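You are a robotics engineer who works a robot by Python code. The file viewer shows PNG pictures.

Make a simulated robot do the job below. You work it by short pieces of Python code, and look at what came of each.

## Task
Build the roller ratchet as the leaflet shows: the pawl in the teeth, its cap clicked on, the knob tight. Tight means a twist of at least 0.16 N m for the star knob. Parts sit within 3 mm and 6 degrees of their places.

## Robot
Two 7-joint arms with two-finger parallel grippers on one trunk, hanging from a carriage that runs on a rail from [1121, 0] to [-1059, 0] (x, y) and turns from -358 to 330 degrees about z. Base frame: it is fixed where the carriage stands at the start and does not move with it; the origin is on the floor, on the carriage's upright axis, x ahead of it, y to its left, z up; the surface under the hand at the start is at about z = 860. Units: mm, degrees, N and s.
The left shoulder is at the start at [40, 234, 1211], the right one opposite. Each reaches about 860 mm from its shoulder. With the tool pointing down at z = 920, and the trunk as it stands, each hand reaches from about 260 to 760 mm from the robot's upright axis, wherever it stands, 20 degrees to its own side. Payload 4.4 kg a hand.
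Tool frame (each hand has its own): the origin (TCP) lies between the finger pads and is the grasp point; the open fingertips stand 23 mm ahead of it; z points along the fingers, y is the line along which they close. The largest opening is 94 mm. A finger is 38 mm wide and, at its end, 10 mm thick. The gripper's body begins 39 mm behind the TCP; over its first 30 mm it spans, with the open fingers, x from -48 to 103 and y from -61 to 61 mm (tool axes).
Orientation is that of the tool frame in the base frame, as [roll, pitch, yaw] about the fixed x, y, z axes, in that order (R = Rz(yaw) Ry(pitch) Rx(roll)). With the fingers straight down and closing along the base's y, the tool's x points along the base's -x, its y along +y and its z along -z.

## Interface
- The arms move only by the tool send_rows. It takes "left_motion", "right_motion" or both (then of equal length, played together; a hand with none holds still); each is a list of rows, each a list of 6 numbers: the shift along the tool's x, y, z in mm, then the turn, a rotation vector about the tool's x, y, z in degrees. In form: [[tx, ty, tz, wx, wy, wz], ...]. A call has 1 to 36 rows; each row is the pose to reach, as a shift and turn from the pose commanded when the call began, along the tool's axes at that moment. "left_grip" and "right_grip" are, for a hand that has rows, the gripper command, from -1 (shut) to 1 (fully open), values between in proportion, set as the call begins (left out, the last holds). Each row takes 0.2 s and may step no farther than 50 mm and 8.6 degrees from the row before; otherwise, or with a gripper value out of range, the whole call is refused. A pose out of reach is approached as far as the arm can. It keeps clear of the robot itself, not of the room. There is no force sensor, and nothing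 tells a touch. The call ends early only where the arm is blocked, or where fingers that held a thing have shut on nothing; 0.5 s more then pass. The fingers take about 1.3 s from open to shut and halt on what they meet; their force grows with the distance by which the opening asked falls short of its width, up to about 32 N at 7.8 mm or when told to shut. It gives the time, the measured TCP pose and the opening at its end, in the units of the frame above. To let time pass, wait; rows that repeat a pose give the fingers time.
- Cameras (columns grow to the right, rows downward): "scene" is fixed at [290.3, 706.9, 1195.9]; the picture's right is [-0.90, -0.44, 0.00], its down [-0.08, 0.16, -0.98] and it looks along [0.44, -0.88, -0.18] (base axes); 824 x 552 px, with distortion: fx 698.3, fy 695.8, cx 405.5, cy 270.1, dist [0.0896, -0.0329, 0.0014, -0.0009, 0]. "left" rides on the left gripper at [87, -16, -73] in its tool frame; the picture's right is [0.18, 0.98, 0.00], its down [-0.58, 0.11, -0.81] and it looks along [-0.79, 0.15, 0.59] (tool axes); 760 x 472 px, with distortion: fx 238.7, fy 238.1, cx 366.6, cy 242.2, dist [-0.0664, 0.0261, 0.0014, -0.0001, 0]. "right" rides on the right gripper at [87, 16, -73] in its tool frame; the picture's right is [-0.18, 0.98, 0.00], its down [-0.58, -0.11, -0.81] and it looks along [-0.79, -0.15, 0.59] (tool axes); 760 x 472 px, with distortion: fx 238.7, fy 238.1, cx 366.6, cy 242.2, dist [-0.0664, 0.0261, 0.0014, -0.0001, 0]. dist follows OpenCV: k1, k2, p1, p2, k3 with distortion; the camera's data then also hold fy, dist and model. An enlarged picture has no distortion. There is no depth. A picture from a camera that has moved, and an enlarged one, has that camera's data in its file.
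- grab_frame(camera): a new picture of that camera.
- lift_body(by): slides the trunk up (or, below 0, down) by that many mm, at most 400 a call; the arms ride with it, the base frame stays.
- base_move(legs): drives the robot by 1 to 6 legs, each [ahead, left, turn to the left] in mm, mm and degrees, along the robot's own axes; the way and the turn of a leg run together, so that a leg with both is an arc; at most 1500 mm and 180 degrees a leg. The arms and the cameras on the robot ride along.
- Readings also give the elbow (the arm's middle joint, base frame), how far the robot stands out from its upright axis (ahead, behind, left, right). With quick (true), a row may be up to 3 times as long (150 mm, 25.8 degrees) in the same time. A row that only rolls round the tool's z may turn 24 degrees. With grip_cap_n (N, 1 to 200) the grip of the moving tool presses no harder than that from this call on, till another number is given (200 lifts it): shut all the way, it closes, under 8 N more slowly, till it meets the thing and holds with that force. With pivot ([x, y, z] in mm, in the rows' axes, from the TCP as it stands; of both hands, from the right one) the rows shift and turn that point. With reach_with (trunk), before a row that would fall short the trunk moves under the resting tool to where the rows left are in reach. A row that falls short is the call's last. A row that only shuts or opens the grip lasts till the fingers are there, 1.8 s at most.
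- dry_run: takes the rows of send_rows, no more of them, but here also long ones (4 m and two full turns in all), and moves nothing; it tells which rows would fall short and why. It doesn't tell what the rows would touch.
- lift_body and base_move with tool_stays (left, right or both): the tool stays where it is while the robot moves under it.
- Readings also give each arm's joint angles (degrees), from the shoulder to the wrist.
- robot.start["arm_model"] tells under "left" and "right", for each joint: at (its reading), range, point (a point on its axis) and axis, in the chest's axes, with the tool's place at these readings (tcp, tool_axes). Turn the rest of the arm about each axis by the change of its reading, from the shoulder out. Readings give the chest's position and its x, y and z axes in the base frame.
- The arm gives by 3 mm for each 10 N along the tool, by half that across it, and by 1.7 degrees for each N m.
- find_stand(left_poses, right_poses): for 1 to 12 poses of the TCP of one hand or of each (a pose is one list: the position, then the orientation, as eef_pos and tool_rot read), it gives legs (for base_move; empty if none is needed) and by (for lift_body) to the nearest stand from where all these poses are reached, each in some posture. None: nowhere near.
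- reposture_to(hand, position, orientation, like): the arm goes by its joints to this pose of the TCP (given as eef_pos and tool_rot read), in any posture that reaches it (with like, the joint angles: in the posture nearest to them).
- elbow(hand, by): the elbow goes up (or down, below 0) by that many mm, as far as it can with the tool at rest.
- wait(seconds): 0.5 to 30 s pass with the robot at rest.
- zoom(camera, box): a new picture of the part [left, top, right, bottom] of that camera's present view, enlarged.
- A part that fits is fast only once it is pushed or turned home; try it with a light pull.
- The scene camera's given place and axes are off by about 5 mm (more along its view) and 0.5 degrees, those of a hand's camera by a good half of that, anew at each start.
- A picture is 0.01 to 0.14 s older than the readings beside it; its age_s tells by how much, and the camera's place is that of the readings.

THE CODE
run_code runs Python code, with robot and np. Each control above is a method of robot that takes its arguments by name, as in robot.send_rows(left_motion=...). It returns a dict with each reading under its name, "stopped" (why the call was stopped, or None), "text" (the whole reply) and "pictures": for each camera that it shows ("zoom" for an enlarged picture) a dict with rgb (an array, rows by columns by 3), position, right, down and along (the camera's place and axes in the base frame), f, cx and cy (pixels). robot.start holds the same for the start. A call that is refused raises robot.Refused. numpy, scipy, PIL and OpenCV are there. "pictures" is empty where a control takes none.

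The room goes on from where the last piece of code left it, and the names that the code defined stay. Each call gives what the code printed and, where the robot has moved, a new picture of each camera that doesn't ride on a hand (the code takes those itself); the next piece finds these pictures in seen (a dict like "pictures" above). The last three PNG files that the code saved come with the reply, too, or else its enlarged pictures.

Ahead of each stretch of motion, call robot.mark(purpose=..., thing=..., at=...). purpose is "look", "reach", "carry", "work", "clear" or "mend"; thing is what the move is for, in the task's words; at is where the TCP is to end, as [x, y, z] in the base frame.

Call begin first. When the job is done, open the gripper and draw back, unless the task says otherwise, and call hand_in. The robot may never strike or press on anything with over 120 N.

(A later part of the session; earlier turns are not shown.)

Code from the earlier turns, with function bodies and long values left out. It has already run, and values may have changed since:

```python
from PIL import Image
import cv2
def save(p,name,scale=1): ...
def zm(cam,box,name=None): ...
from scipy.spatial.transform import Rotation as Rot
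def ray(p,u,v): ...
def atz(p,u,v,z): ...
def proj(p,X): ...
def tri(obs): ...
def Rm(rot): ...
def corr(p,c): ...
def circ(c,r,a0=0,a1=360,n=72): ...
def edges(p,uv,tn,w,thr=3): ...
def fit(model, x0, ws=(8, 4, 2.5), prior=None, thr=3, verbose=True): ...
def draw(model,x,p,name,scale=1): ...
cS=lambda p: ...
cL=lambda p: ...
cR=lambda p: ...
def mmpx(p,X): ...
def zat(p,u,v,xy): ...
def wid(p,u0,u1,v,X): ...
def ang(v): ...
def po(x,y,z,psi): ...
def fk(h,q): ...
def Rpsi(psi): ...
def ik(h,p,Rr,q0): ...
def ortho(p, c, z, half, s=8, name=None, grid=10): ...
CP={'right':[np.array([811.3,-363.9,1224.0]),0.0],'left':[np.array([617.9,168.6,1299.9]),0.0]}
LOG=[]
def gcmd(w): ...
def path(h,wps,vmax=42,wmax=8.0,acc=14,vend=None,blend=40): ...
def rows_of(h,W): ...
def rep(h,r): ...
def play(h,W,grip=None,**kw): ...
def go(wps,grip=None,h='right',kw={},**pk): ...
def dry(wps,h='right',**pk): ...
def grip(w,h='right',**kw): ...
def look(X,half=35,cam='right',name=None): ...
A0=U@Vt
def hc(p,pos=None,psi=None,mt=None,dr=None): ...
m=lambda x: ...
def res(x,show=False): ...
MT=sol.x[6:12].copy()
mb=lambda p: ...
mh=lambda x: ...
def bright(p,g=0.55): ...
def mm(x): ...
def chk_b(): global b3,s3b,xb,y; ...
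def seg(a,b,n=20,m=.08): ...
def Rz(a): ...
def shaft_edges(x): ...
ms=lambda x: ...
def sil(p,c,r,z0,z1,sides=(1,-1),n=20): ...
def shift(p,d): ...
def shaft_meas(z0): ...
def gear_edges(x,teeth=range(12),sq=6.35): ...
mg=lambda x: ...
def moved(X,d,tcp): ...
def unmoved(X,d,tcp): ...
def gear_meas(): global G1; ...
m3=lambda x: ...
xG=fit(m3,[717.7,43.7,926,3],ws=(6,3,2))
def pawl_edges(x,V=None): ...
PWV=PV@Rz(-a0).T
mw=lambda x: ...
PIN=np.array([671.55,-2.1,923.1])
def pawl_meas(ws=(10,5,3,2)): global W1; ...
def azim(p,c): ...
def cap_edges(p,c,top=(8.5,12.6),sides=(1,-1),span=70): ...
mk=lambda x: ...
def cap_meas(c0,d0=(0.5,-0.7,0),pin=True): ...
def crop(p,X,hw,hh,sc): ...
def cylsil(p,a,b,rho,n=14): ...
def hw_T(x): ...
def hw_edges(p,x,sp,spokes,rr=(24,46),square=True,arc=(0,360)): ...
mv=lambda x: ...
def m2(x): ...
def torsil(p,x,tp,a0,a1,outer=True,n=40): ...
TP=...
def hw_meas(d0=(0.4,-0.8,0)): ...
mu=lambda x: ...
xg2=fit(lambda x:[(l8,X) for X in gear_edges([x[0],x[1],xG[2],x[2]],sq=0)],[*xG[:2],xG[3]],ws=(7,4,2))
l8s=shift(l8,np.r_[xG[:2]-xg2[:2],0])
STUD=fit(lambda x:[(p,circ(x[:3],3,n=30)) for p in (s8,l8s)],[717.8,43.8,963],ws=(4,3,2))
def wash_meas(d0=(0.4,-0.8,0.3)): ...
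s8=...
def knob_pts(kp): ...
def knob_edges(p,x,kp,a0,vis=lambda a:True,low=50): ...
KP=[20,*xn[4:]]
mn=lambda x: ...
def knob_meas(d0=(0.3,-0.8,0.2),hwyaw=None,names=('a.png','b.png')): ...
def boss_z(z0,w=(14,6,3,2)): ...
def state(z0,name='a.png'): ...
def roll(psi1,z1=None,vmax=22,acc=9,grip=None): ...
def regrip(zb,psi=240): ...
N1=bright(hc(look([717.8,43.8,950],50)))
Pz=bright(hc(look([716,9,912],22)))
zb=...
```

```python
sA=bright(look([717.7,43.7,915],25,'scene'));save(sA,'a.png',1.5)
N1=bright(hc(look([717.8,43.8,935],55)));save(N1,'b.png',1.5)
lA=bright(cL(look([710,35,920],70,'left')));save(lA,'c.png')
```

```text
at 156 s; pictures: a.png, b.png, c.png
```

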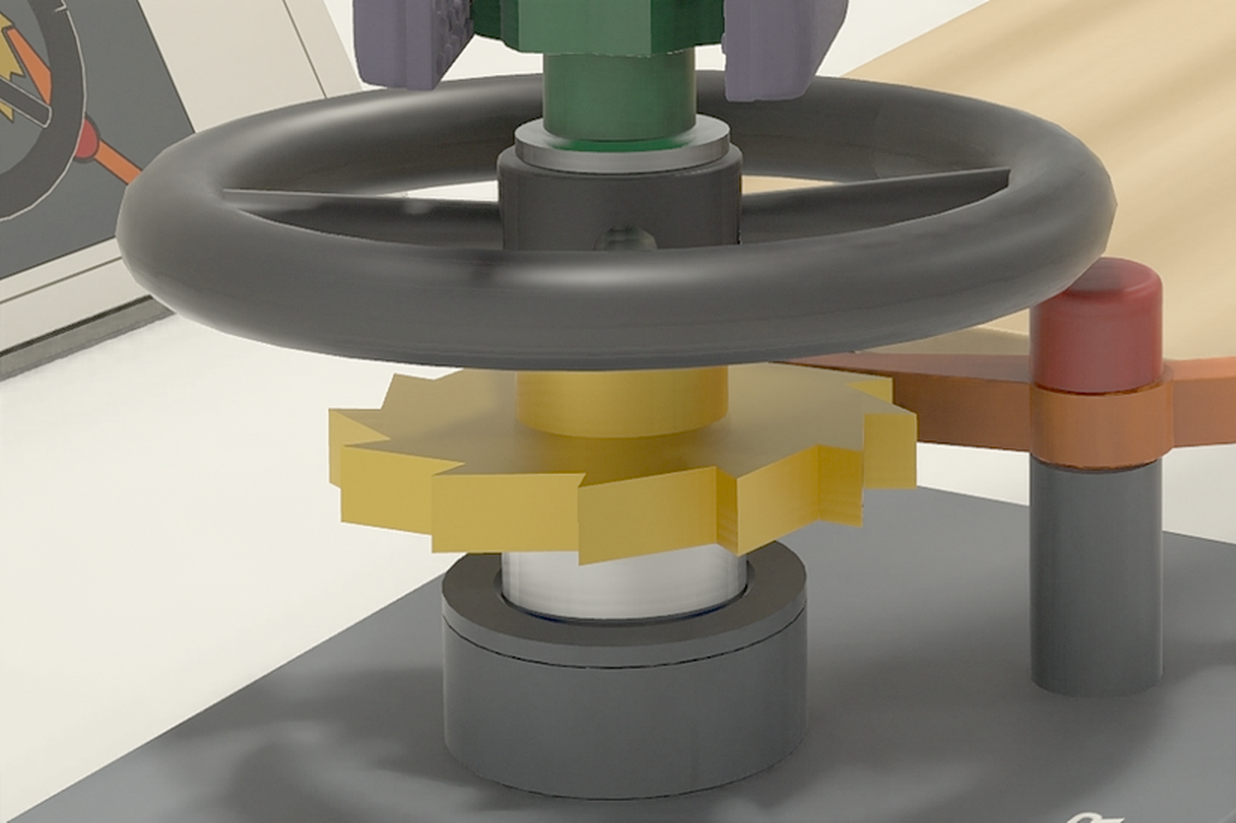

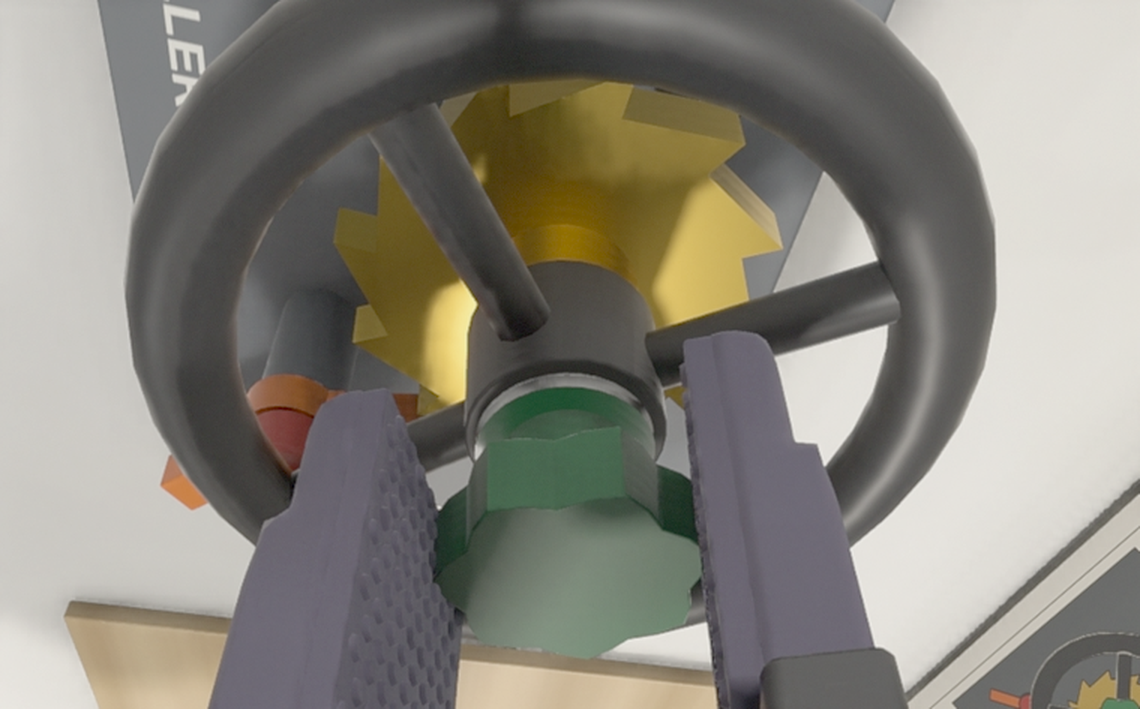

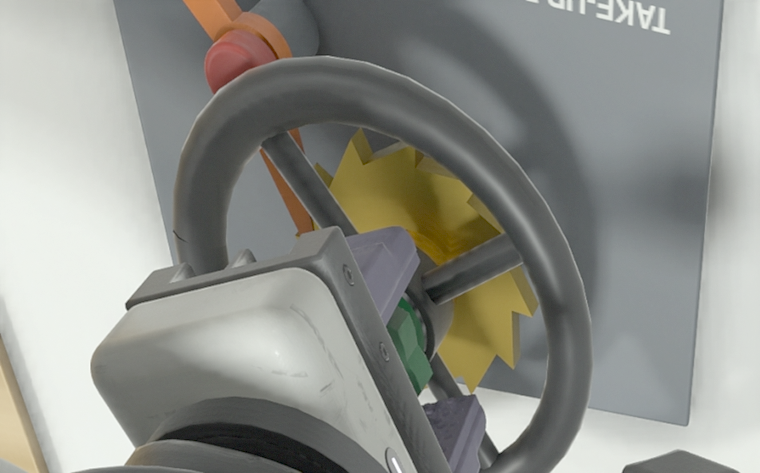

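```python
def stack_meas(x0,ws=(14,8,4,2)):
    s=bright(look([717.7,43.7,930],48,'scene'));l=bright(shift(cL(look([710,35,930],70,'left')),np.r_[xG[:2]-xg2[:2],0]))
    def m(x):
        T=hw_T(x);top=np.r_[T([0,0,22]),x[3:6]]
        V=[T(seg((39*np.cos(a),39*np.sin(a),-12),(39*np.cos(a),39*np.sin(a),-22),8,.15)) for a in np.radians(30*np.arange(1,8))]
        return [(s,X) for X in gear_edges(x,teeth=range(1,7),sq=0)+V]+torsil(s,top,TP,-130,130,n=60)+[(l,X) for X in gear_edges(x,teeth=range(1,8),sq=0)]+torsil(l,top,TP,-90,100,n=50)
    x=fit(m,x0,ws=ws,thr=1.5);draw(m,x,s,'a.png');draw(m,x,l,'b.png');T=hw_T(x)
    print('knob top',T([0,0,49]),'bearing bottom',T([0,0,-36]),'shaft end',T([0,0,-52]));return x
xS=stack_meas([719,41.5,929,-5,3.8,2.4])
```

```text
fit [719.88  40.1  926.83  -5.91   5.02   2.54] n 321 med 0.6
knob top [722.05  35.82 975.6 ] bearing bottom [718.29  43.26 891.01] shaft end [717.58  44.66 875.08]
at 156 s; pictures: a.png, b.png
```

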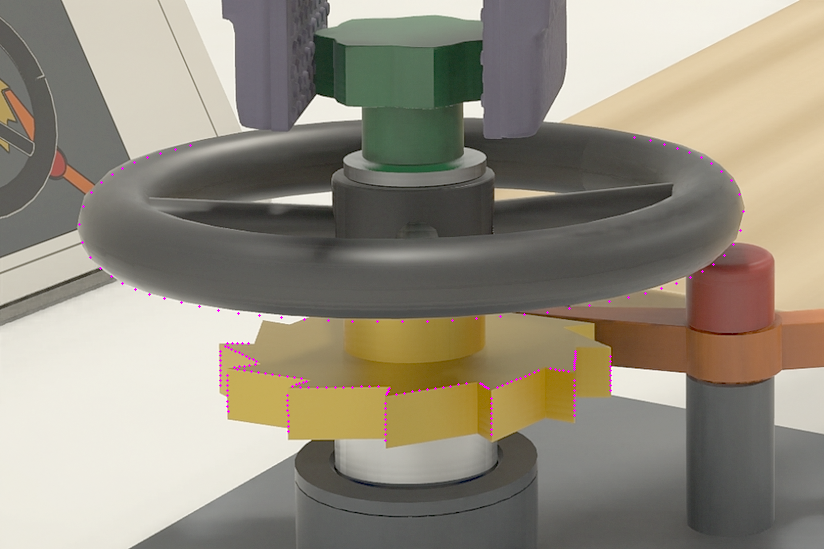

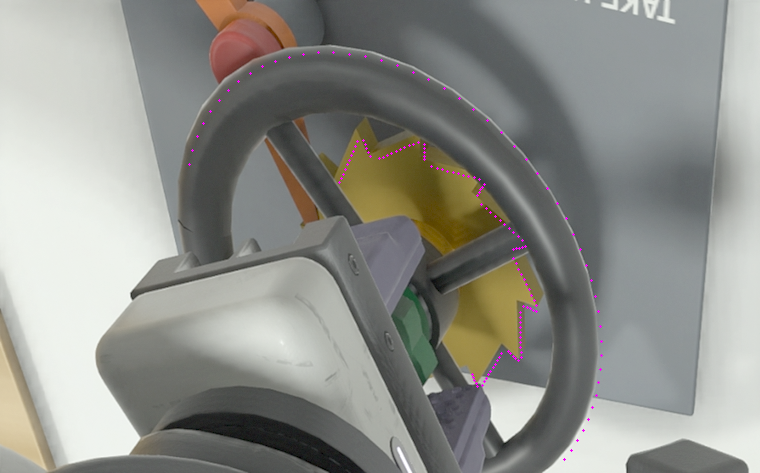

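```python
def lfix(p):
    q=dict(p)
    for k in ('position','right','down','along'): q[k]=l8s[k].copy()
    return q
PE=lambda x:[seg((650,x[0],872),(765,x[0],872),30),seg((x[1],100,872),(x[1],130,872),12),circ([*x[2:4],927.3],8.2,200,330,20)]
ref=fit(lambda x:[(l8s,X) for X in PE(x)],[133.7,771.6,*PIN[:2]],ws=(6,3,2))
def lcam(X=(710,35,930),half=70):
    l=lfix(look(X,half,'left'))
    d=fit(lambda d:[(l,E-[d[0],d[1],0]) for E in PE(ref)[:2]],[0,0],ws=(8,3,2),verbose=False);print('left cam shift',d)
    return shift(l,np.r_[d,0])
def stack_meas(x0,ws=(14,8,4,2)):
    s=bright(look([717.7,43.7,930],48,'scene'));l=bright(lcam())
    def m(x):
        T=hw_T(x);top=np.r_[T([0,0,22]),x[3:6]]
        V=[T(seg((39*np.cos(a),39*np.sin(a),-12),(39*np.cos(a),39*np.sin(a),-22),8,.15)) for a in np.radians(30*np.arange(1,8))]
        return [(s,X) for X in gear_edges(x,teeth=range(1,7),sq=0)+V]+torsil(s,top,TP,-130,130,n=60)+[(l,X) for X in gear_edges(x,teeth=range(1,8),sq=0)]+torsil(l,top,TP,-90,100,n=50)
    x=fit(m,x0,ws=ws,thr=1.5);draw(m,x,s,'a.png');draw(m,x,l,'b.png');T=hw_T(x)
    print('knob top',T([0,0,49]),'bearing bottom',T([0,0,-36]),'shaft end',T([0,0,-52]));stack_meas.l=l;return x
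xS=stack_meas(xS)
def pawl_yaw(l,y0=11):
    V=PWV;mid=lambda a,b,t:a+(b-a)*t
    E=[seg(mid(V[0],V[3],.03),mid(V[0],V[3],.3),14),seg(mid(V[4],V[5],.2),V[5],14),seg(V[6],mid(V[6],V[7],.7),14),seg(V[5],V[6],8)]
    m=lambda x:[(l,np.array([x[0],x[1],914])+X@Rz(x[2]).T) for X in E]
    x=fit(m,[*PIN[:2],y0],ws=(7,4,2),prior=lambda x:list((x[:2]-PIN[:2])/.5));draw(m,x,l,'c.png');return x
xPW=pawl_yaw(lcam((690,5,914),55))
```

```text
fit [133.89 772.15 671.01  -2.68] n 61 med 0.25
left cam shift [0.74 0.48]
fit [719.79  40.26 926.95  -5.89   4.89   2.55] n 359 med 0.31
knob top [721.97  36.09 975.72] bearing bottom [718.19  43.33 891.12] shaft end [717.48  44.69 875.19]
left cam shift [0. 0.]
fit [669.93  -2.91  12.98] n 52 med 0.04
at 156 s; pictures: a.png, b.png, c.png
```

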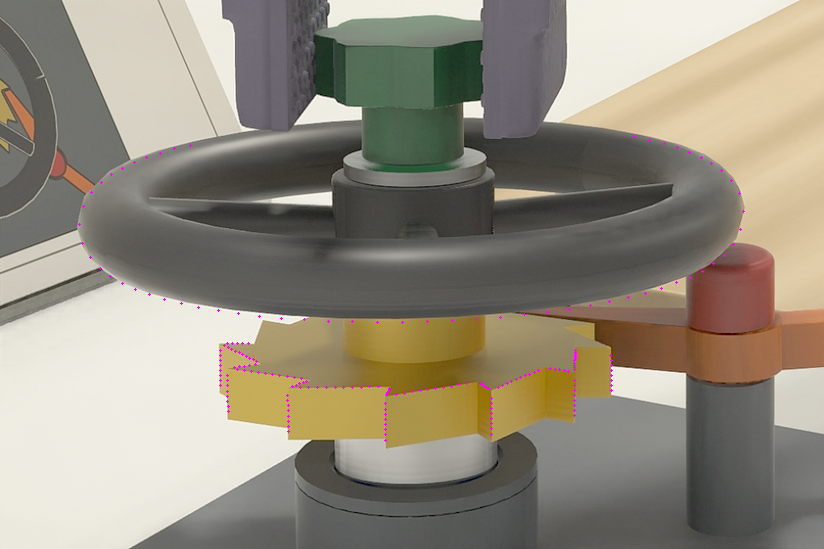

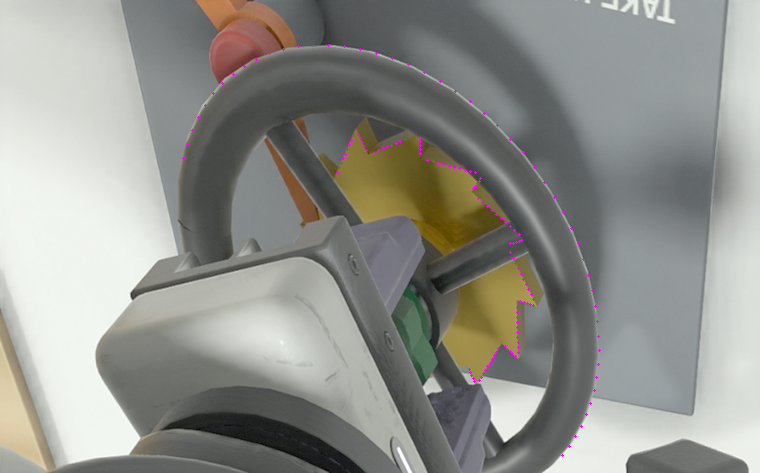

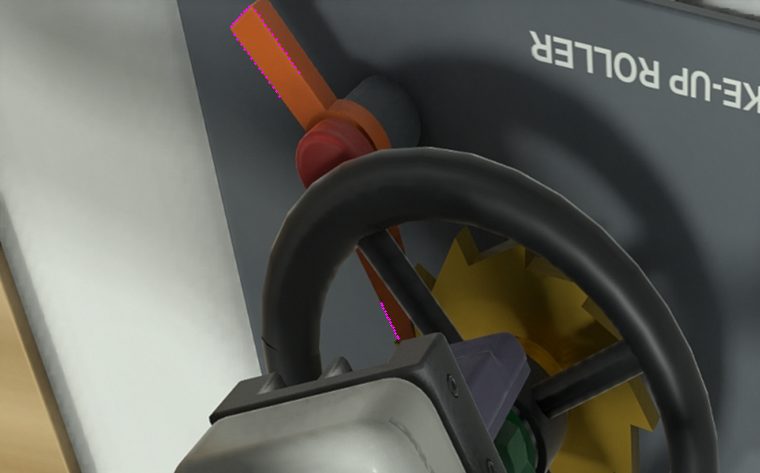

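```python
def play6(poses,grip=None):
    global RC,PCm
    rows=[[*map(float,RC.T@(p-PCm)),*map(float,np.degrees(Rot.from_matrix(RC.T@R).as_rotvec()))] for p,R in poses]
    a={'right_motion':rows}
    if grip is not None: a['right_grip']=gcmd(grip)
    r=robot.send_rows(**a);PCm,RC=poses[-1]
    print('t',r['clock'],r['stopped'],'cmd',PCm,'err',np.array(r['right_eef_pos'])-PCm,np.degrees(Rot.from_matrix(Rm(r['right_tool_rot'])@RC.T).as_rotvec()),'w',r['right_gripper_width'],r['right_joint angles'])
    return r
PCm,RC=CP['right'][0].copy(),Rpsi(CP['right'][1])
pv=np.array([718.2,43.3,891.1]);poses=[]
for t in (.1,.28,.5,.72,.9,1):
    Q=Rz(2.9*t)@Rot.from_rotvec(np.radians([-4.9*t,-2.55*t,0])).as_matrix()
    poses.append((pv+Q@(PCm-pv)+t*np.array([0.3,0.3,-2.0]),Q@RC))
robot.mark(purpose='mend',thing='star knob',at=[float(v) for v in poses[-1][0]])
r=play6(poses)
xS=stack_meas([718,43.7,926,-3.3,0,0])
```

```text
t 157.9 None cmd [712.93  52.3  983.68] err [0.37 1.   2.42] [-0.01 -0.24 -0.05] w 35.9 [55.2, 7.0, -76.5, 96.2, 52.3, -104.8, 146.8]
left cam shift [0.47 0.26]
fit [718.34  43.17 925.68  -4.46   1.05   0.37] n 351 med 0.28
knob top [718.65  42.27 974.67] bearing bottom [718.11  43.83 889.69] shaft end [718.01  44.12 873.69]
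at 158 s; pictures: scene, a.png, b.png
```

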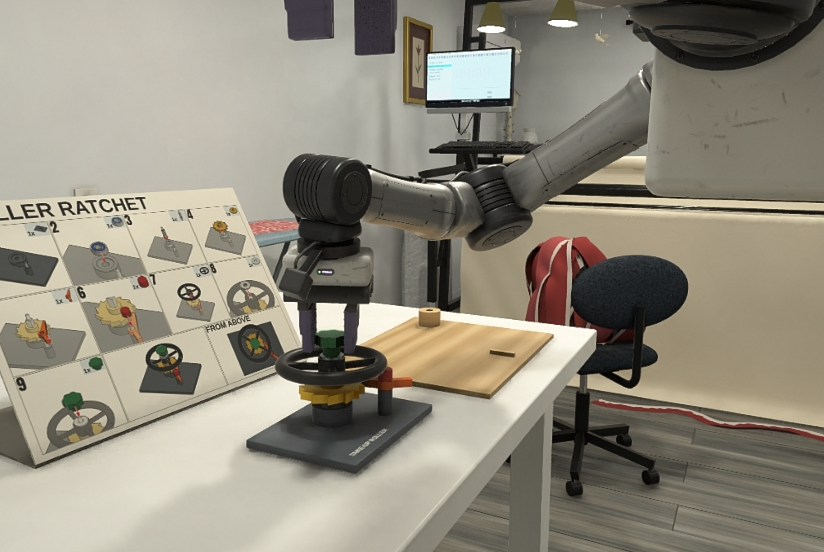

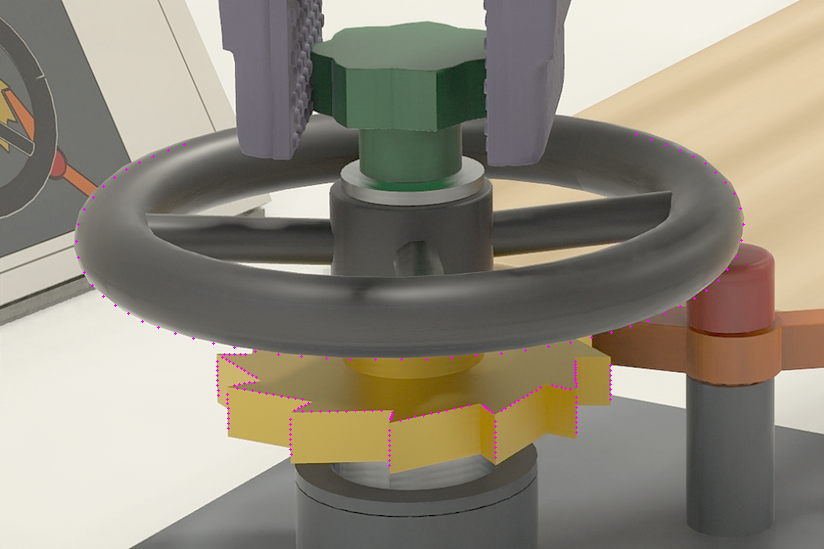

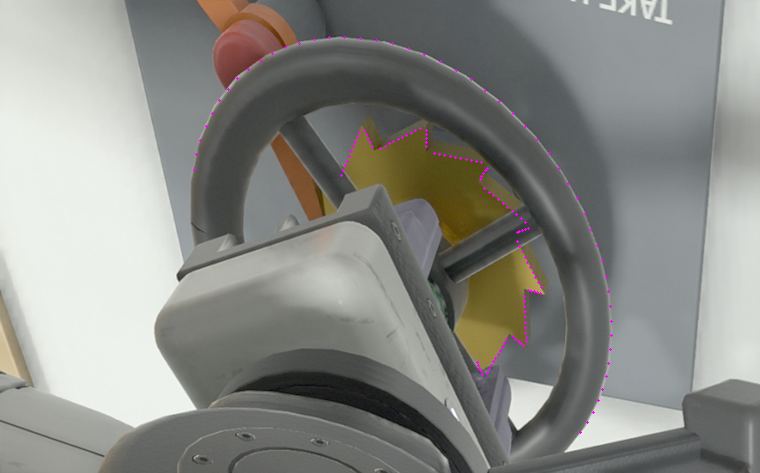

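```python
sB=bright(look([717.7,43.7,950],30,'scene'))
robot.mark(purpose='clear',thing='star knob',at=[float(v) for v in PCm])
r=play6([(PCm,RC)],grip=56)
xS=stack_meas(xS)
sC=bright(look([717.7,43.7,950],30,'scene'));save(sC,'c.png',1.4)
```

```text
t 158.9 None cmd [712.93  52.3  983.68] err [-0.93  1.    0.22] [-0.12  0.26 -0.2 ] w 56.3 [55.1, 6.9, -76.6, 95.8, 52.5, -104.9, 146.7]
left cam shift [ 0.13 -0.03]
fit [717.94  43.46 925.6   -3.3    0.45   0.02] n 348 med 0.34
knob top [717.96  43.07 974.6 ] bearing bottom [717.93  43.75 889.6 ] shaft end [717.93  43.87 873.6 ]
at 159 s; pictures: scene, a.png, b.png, c.png
```

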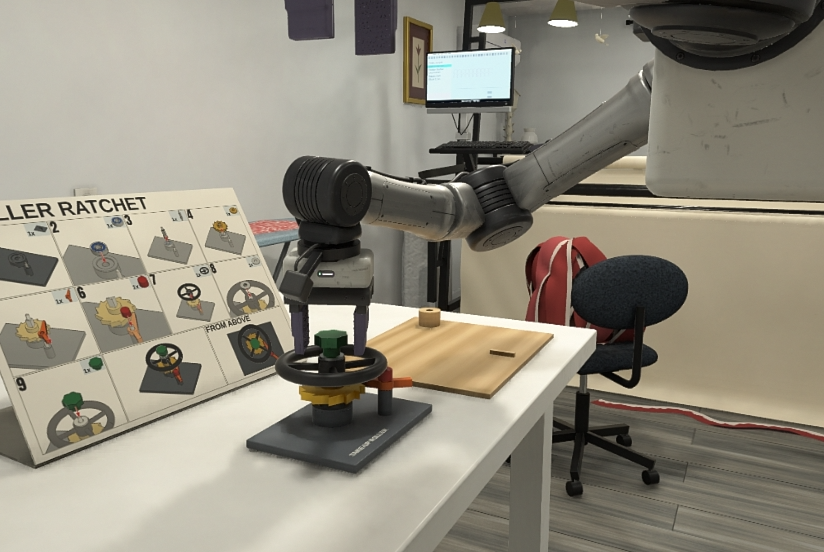

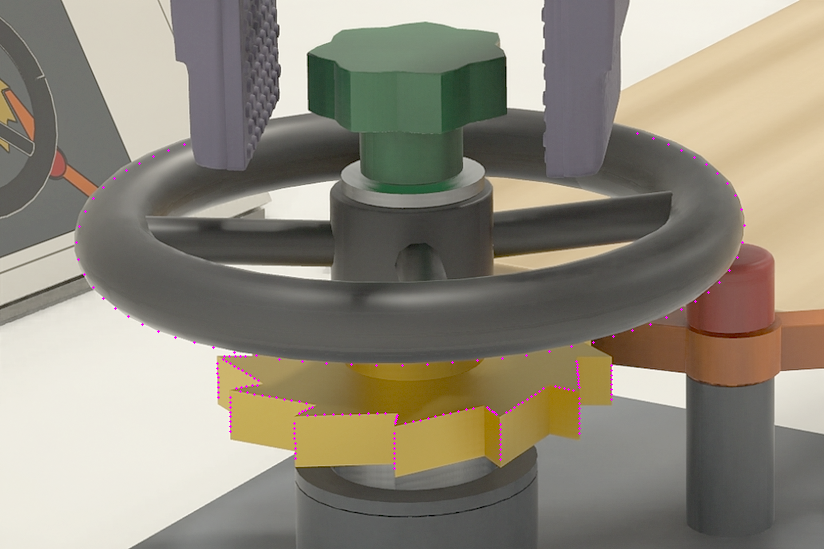

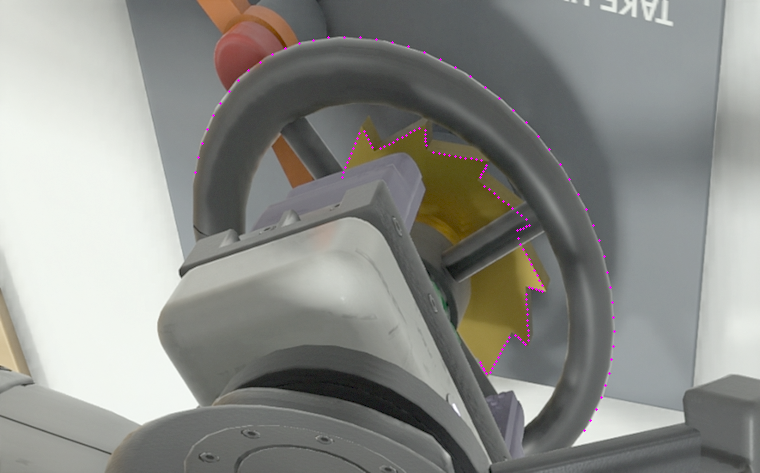

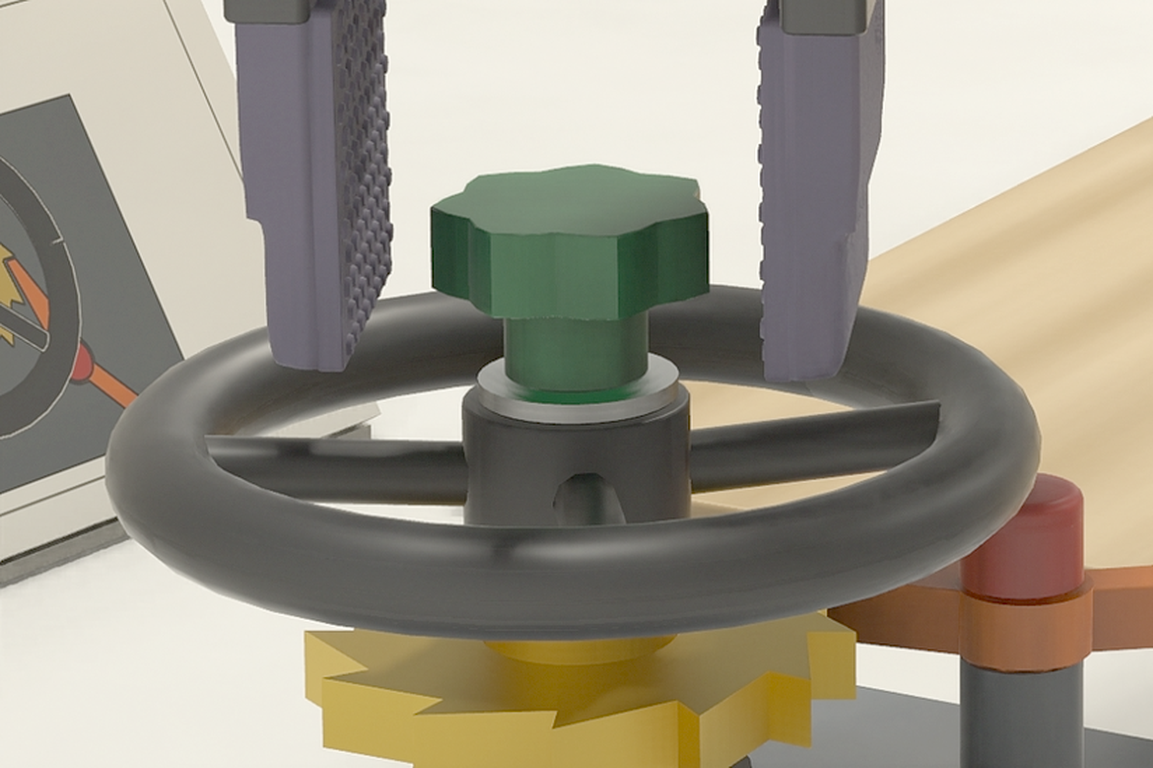

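```python
sD=look([717,44,945],40,'scene')
def crop2(p,X,hw,hh,sc,g=.55):
    u,v=proj(p,X)[0].astype(int);return cv2.resize(bright(p,g)['rgb'][max(v-hh,0):v+hh,max(u-hw,0):u+hw],None,fx=sc,fy=sc,interpolation=cv2.INTER_CUBIC)
Image.fromarray(np.hstack([crop2(p,[717.8,43.8,950],115,150,3) for p in (s8,sD)])).save('a.png')
Image.fromarray(np.vstack([bright(p)['rgb'][170:] for p in (s8,sD)])).save('b.png')
for p,z in ((s8,0),(sD,1)):
    b=bright(p);a=azim(p,STUD);lat=np.array([.84,.54,0])
    print('washer top',fit(lambda x:[(b,circ(np.r_[STUD[:2],x[0]]+x[1]*lat,14,a-120,a+120))],[951+z,0],ws=(5,3,2),verbose=False),
          'rim',fit(lambda x:torsil(b,[*(np.r_[STUD[:2],x[0]]+x[1]*lat),0,x[2],x[3]],TP,-140,140,n=70),[948+z,0,0,0],ws=(8,5,3,2),verbose=False),
          'gear hub base',fit(lambda x:[(b,circ(np.r_[STUD[:2],x[0]]+x[1]*lat,14,a-40,a+40))],[914,0],ws=(5,3,2),thr=1,verbose=False))
print(boss_z(952)[0])
hcam=lambda p:dict(p,position=PCm+RC@MT[:3],**dict(zip(('right','down','along'),(RC@Rot.from_rotvec(np.radians(MT[3:6])).as_matrix()@A0.T).T)))
N2=bright(hcam(look([717.8,43.8,940],28)));save(N2,'c.png',1.5)
```

```text
washer top [951.34  -0.08] rim [948.22   0.28   0.03  -0.09] gear hub base [913.8    0.63]
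washer top [951.5  -0.2] rim [948.39   0.03   0.08  -0.17] gear hub base [913.81   0.11]
950.1258603382962
at 159 s; pictures: a.png, b.png, c.png
```

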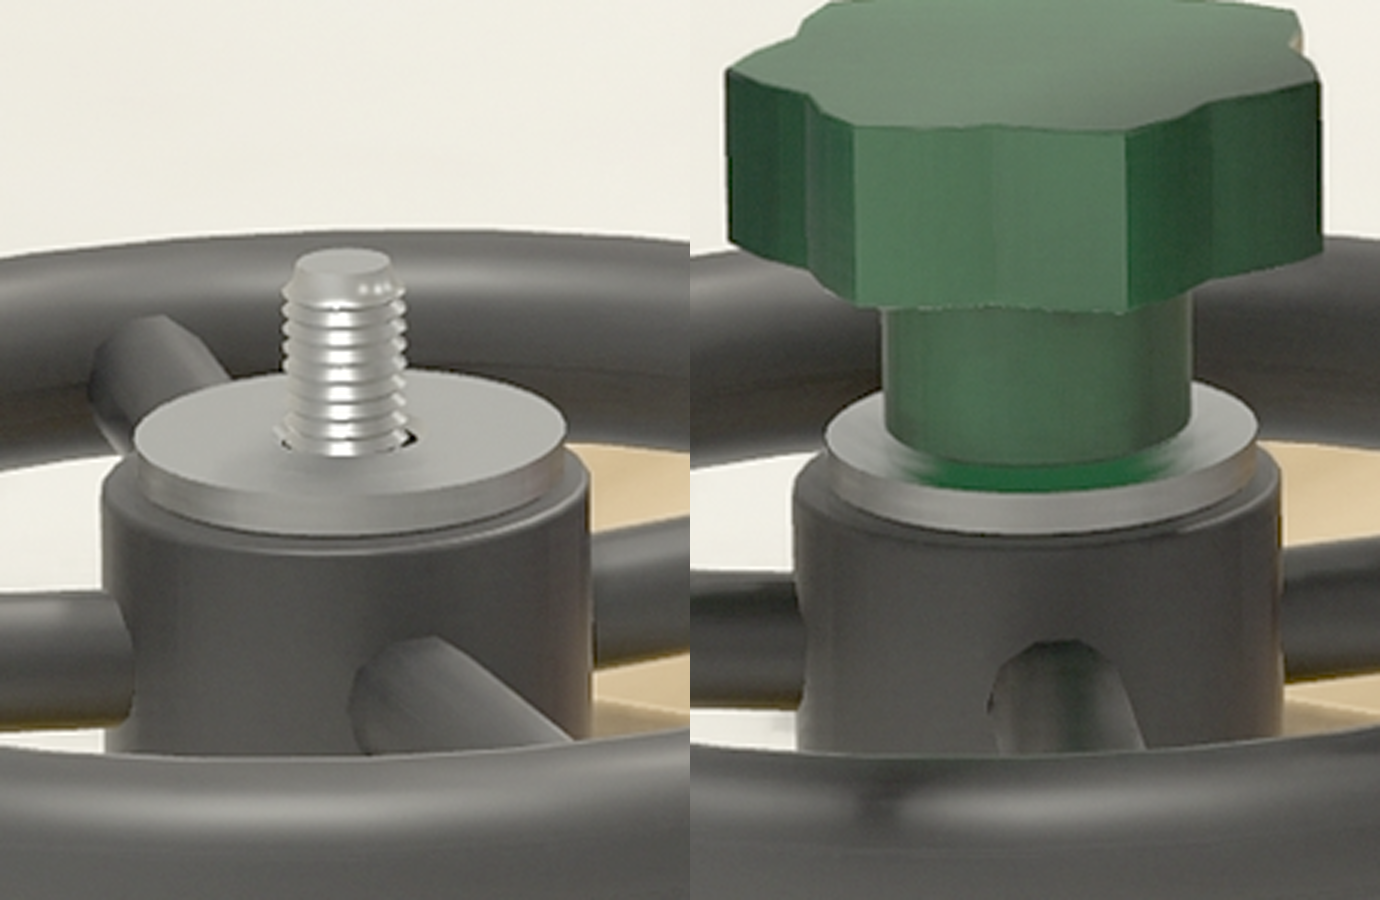

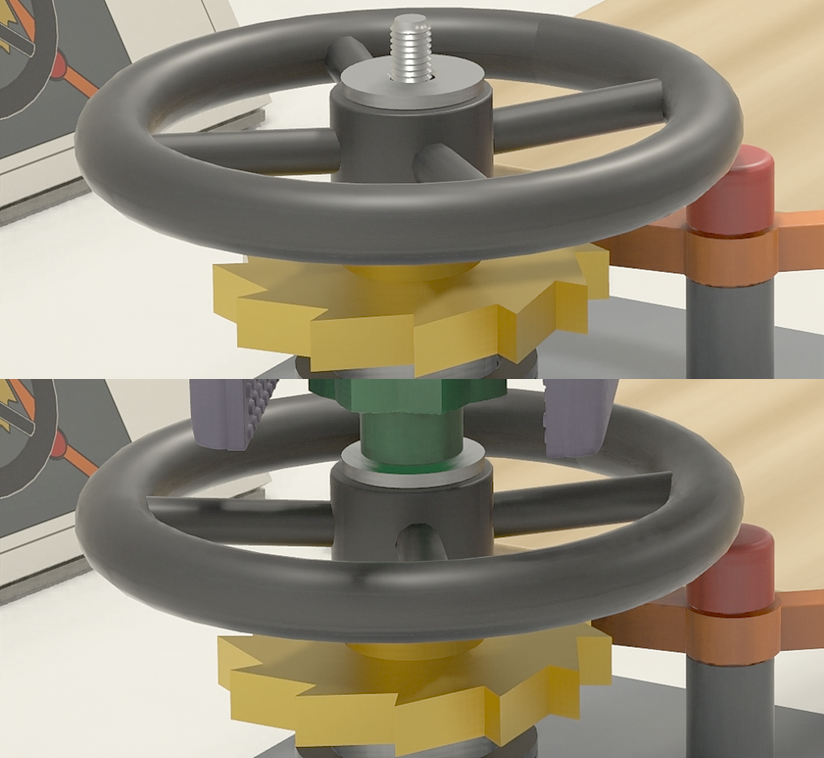

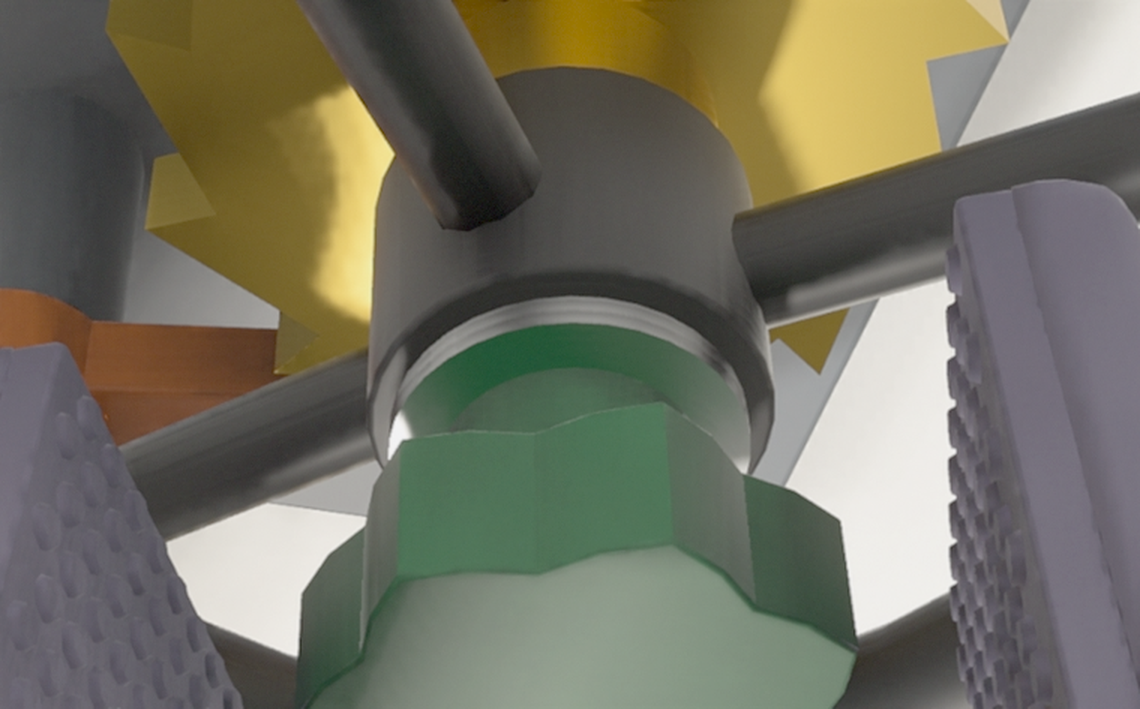

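```python
b=bright(sD);a=azim(sD,STUD)
print('boss bottom',fit(lambda x:[(b,circ(np.r_[STUD[:2],x[0]]+x[1]*lat,x[2],a-88,a+88))]+sil(b,np.r_[STUD[:2],0]+x[1]*lat,x[2],953,958),[952,0,10],ws=(4,3,2),verbose=False))
c=np.r_[STUD[:2],976]
for y0 in (ang(atz(sD,*(proj(sD,[717.8,43.8,950])[0].astype(int)+[(855-690)/3-115,126/3-150]),976)-c),):
    A1=a-y0;mk=lambda x:knob_edges(b,[*(np.r_[STUD[:2],x[0]]+x[1]*lat),x[2]],KP,A1,low=80)
    xk=fit(mk,[976,0,y0],ws=(6,3,2));
N3=bright(hcam(look([717.8,43.8,952],15)));save(N3,'b.png',1.8)
Image.fromarray(crop2(sD,[717.8,43.8,953],85,50,8,.7)).save('a.png')
for h,p,ps,rr in LOG:
    if abs(ps+68.6)<.1: print(rr['clock'],rr['right_tool_rot'],rr['right_gripper_width'])
```

```text
boss bottom [952.25   0.03  10.05]
fit [976.77  -0.04  87.53] n 160 med 0.48
119.6 [179.9, 0.0, 111.2] 36.4
120.3 [-180.0, 0.0, 111.1] 50.5
129.2 [179.9, -0.3, 111.1] 36.6
129.9 [180.0, -0.2, 111.1] 50.2
138.3 [-180.0, 0.0, 111.2] 36.5
139.0 [-180.0, 0.0, 111.2] 50.3
147.4 [-179.9, -0.2, 111.3] 36.8
148.1 [-179.9, -0.2, 111.1] 50.2
156.3 [179.8, -0.1, 111.9] 36.1
at 159 s; pictures: b.png, a.png
```

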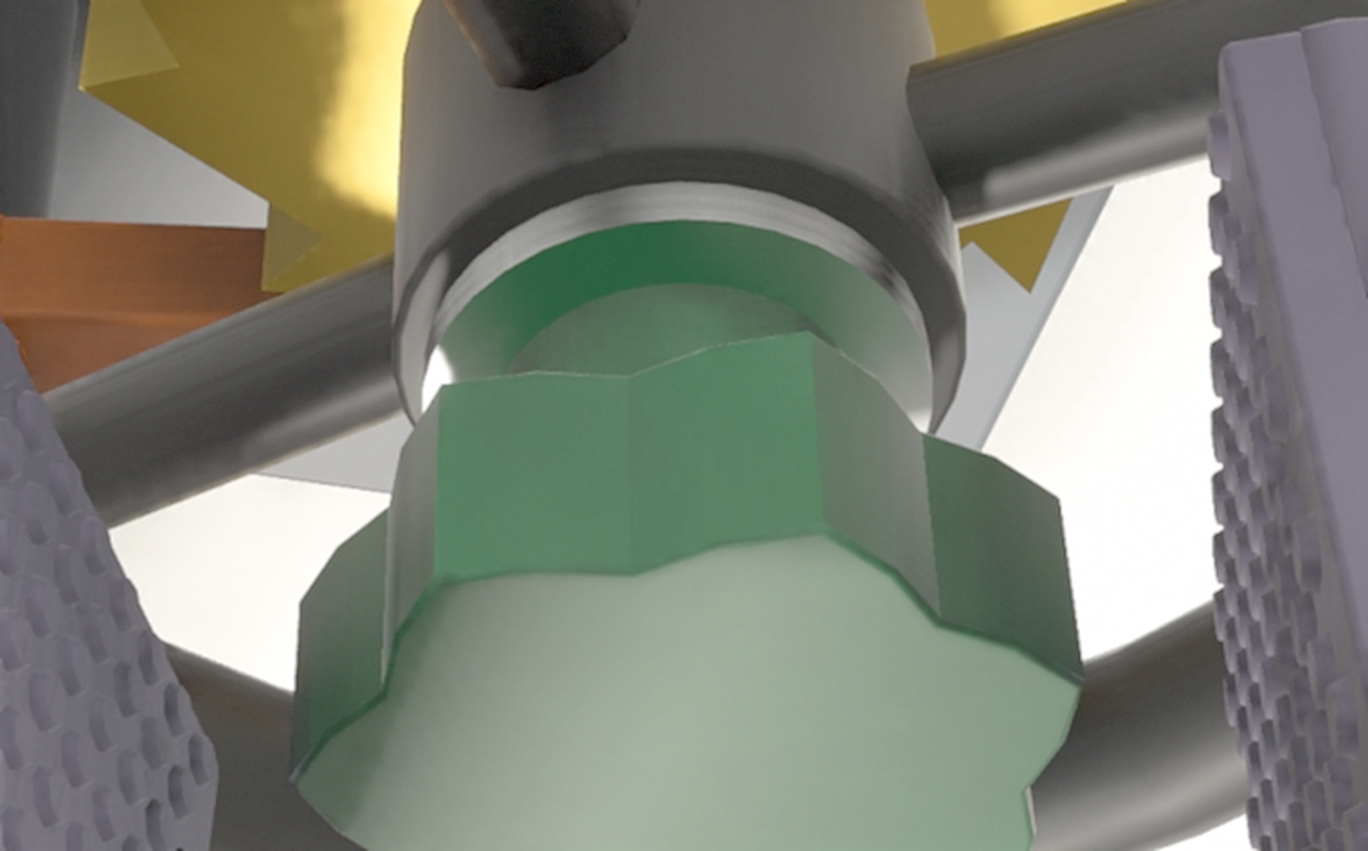

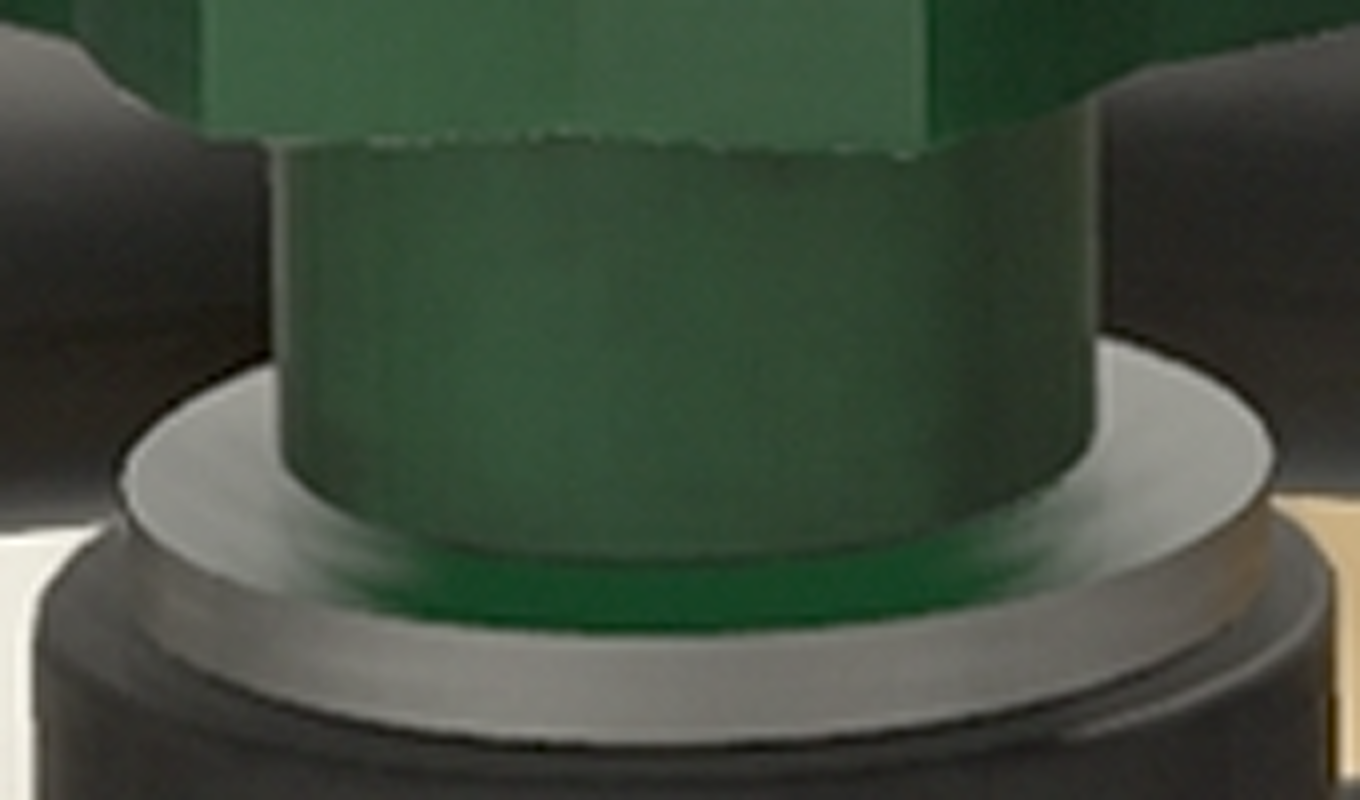

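```python
from scipy.spatial.transform import Slerp
tp_,tpsi=np.array([717.4,44.0,986.6]),-53.9
sl=Slerp([0,1],Rot.from_matrix([RC,Rpsi(tpsi)]))
robot.mark(purpose='mend',thing='star knob',at=[float(v) for v in tp_])
r=play6([(PCm+(tp_-PCm)*t,sl(t).as_matrix()) for t in (.2,.5,.8,1)]);CP['right']=[tp_.copy(),tpsi]
r=grip(0)
def yawerr(r): return float(np.degrees(Rot.from_matrix(Rm(r['right_tool_rot'])@Rpsi(CP['right'][1]).T).as_rotvec())[2])
def knob_yaw(x0):
    b=bright(look([717,44,945],40,'scene'));return fit(lambda x:knob_edges(b,[*(np.r_[STUD[:2],x[0]]+x[1]*lat),x[2]],KP,A1,vis=lambda r:abs(r)<55 or abs(r)>130,low=55)+[(b,hw_T([*(np.r_[STUD[:2],x[0]]+x[1]*lat),x[2]])(seg(v,v-[0,0,11],14,.15))) for v in knob_pts(KP)[[0,4]]]+sil(b,np.r_[STUD[:2],0]+x[1]*lat,10.05,953,958),x0,ws=(8,4,2),verbose=False)
e0=yawerr(r);xk=knob_yaw(xk);print('knob',xk)
robot.mark(purpose='work',thing='star knob',at=[717.4,44,984.6])
for i in range(3):
    a=CP['right'][1];r=play('right',[(717.4,44,984.6,a-1.2),(717.4,44,984.6,a-2.4)]);xk=knob_yaw(xk);lag=yawerr(r)-e0
    print('lag',round(lag,2),'Nm',round(lag/1.7,2),'knob',xk)
    if lag>=.5: break
xS=stack_meas(xS)
```

```text
t 160.2 None cmd [717.4  44.  986.6] err [-0.1  0.5 -1.1] [0.22 0.04 0.1 ] w 56.3 [55.4, 10.0, -75.2, 97.1, 56.7, -100.3, 133.3]
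t 161.5 stopped None | cmd [717.4  44.  986.6] -53.9 | err [-0.1  0.8 -0.7] [-0.14  0.02  0.1 ] | w 36.3 | q [55.5, 9.8, -75.3, 97.0, 56.7, -100.6, 133.4] elbow [634.9, -265.8, 1109.7] chest z 1312.7
knob [976.77  -0.01  88.03]
t 162.4 stopped None | cmd [717.4  44.  984.6] -56.3 | err [-0.2 -0.2  4.1] [-0.14  0.03  0.3 ] | w 36.3 | q [55.1, 9.7, -74.9, 96.9, 56.4, -101.0, 135.2] elbow [630.7, -264.7, 1105.0] chest z 1312.7
lag 0.2 Nm 0.12 knob [976.72   0.34  85.87]
t 162.9 stopped None | cmd [717.4  44.  984.6] -58.7 | err [ 0.  -0.1  4.1] [-0.02  0.22  1.2 ] | w 36.3 | q [54.9, 9.6, -74.5, 96.8, 56.2, -101.2, 136.6] elbow [633.0, -269.5, 1103.6] chest z 1312.7
lag 1.1 Nm 0.65 knob [976.7    0.49  84.29]
left cam shift [1.46 0.16]
fit [718.65  43.69 925.59  -4.96   0.54   0.24] n 354 med 0.71
knob top [718.86  43.23 974.59] bearing bottom [718.5   44.03 889.59] shaft end [718.43  44.18 873.59]
at 163 s; pictures: scene, a.png, b.png
```

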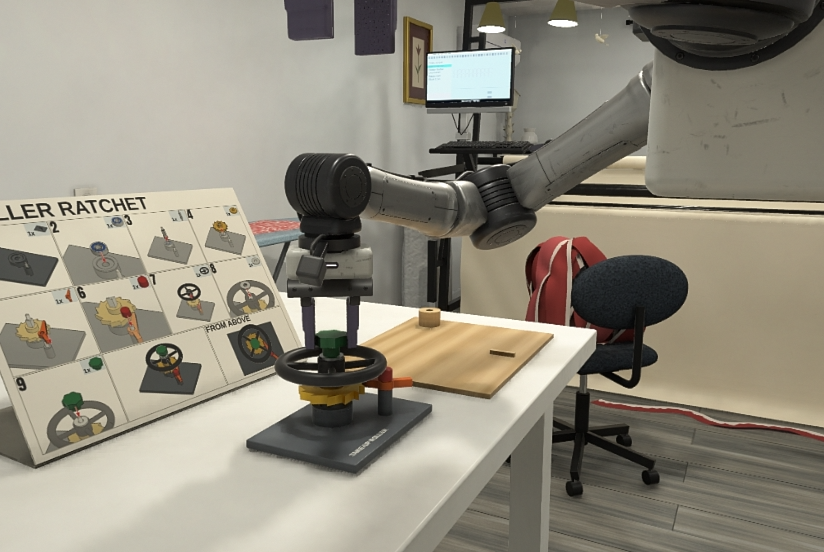

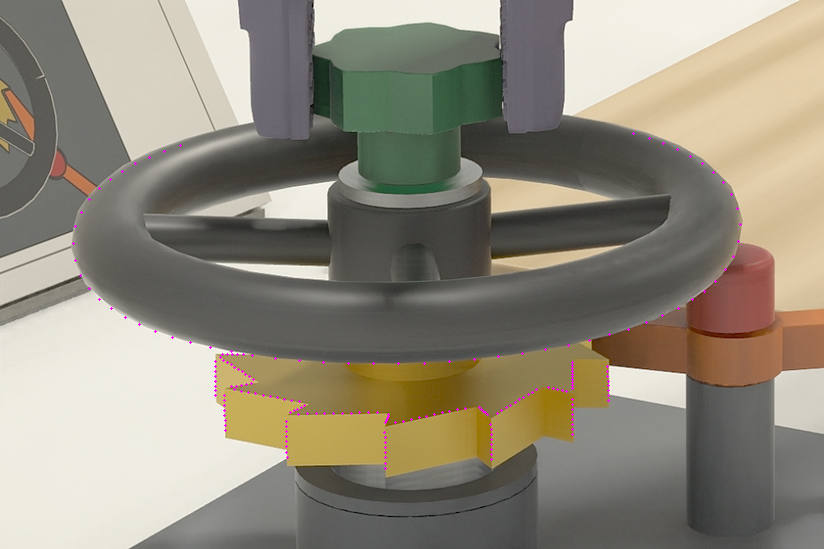

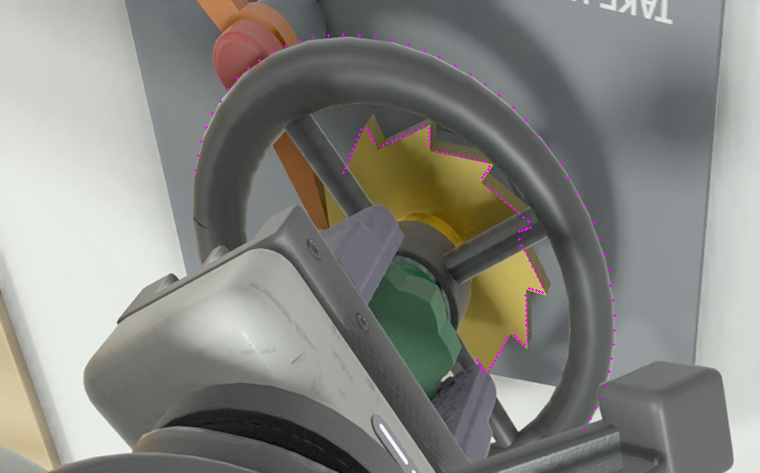

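```python
robot.mark(purpose='clear',thing='star knob',at=[640,-130,1090])
r=play('right',[(717.4,44,986.6,-57.5)]);r=grip(56)
r=go([(717.4,44,1060,-57.5),(640,-130,1090,-10)],grip=94.2,blend=40,acc=10)
xS=stack_meas([718,43.6,925.7,-3.5,0,0])
l=lcam((705,30,925),65);save(bright(l,.7),'a.png',1.5);xPW=pawl_yaw(lcam((700,25,914),75),13)
save(bright(look([700,30,925],55,'scene'),.7),'b.png',1.4)
save(robot.grab_frame(camera='right')['pictures']['right'],'c.png')
```

```text
t 163.5 stopped None | cmd [717.4  44.  986.6] -57.5 | err [-0.1 -0.2  2.1] [-0.19  0.11  0.4 ] | w 36.3 | q [55.6, 9.8, -75.4, 96.9, 56.9, -100.5, 136.7] elbow [632.2, -267.4, 1106.1] chest z 1312.8
t 164.2 stopped None | cmd [717.4  44.  986.6] -57.5 | err [-0.7 -0.5  1.9] [-0.08  0.31 -0.1 ] | w 55.6 | q [55.5, 9.8, -75.4, 96.9, 56.8, -100.5, 137.1] elbow [632.2, -267.4, 1106.1] chest z 1312.8
t 167.0 stopped None | cmd [ 640. -130. 1090.] -10.0 | err [-1.3  1.1  0.1] [0.31 0.05 0.2 ] | w 93.6 | q [70.2, 40.5, -79.9, 132.7, 76.8, -97.6, 99.8] elbow [606.0, -453.3, 1216.6] chest z 1313.2
left cam shift [ 0.05 -0.18]
fit [718.23  43.53 925.37  -3.78   0.79   0.21] n 354 med 0.5
knob top [718.41  42.85 974.37] bearing bottom [718.1   44.02 889.38] shaft end [718.05  44.24 873.38]
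left cam shift [ 0.16 -0.21]
left cam shift [ 0.16 -0.16]
fit [670.79  -2.31  14.46] n 48 med 0.03
at 167 s; pictures: scene, a.png, b.png, c.png
```

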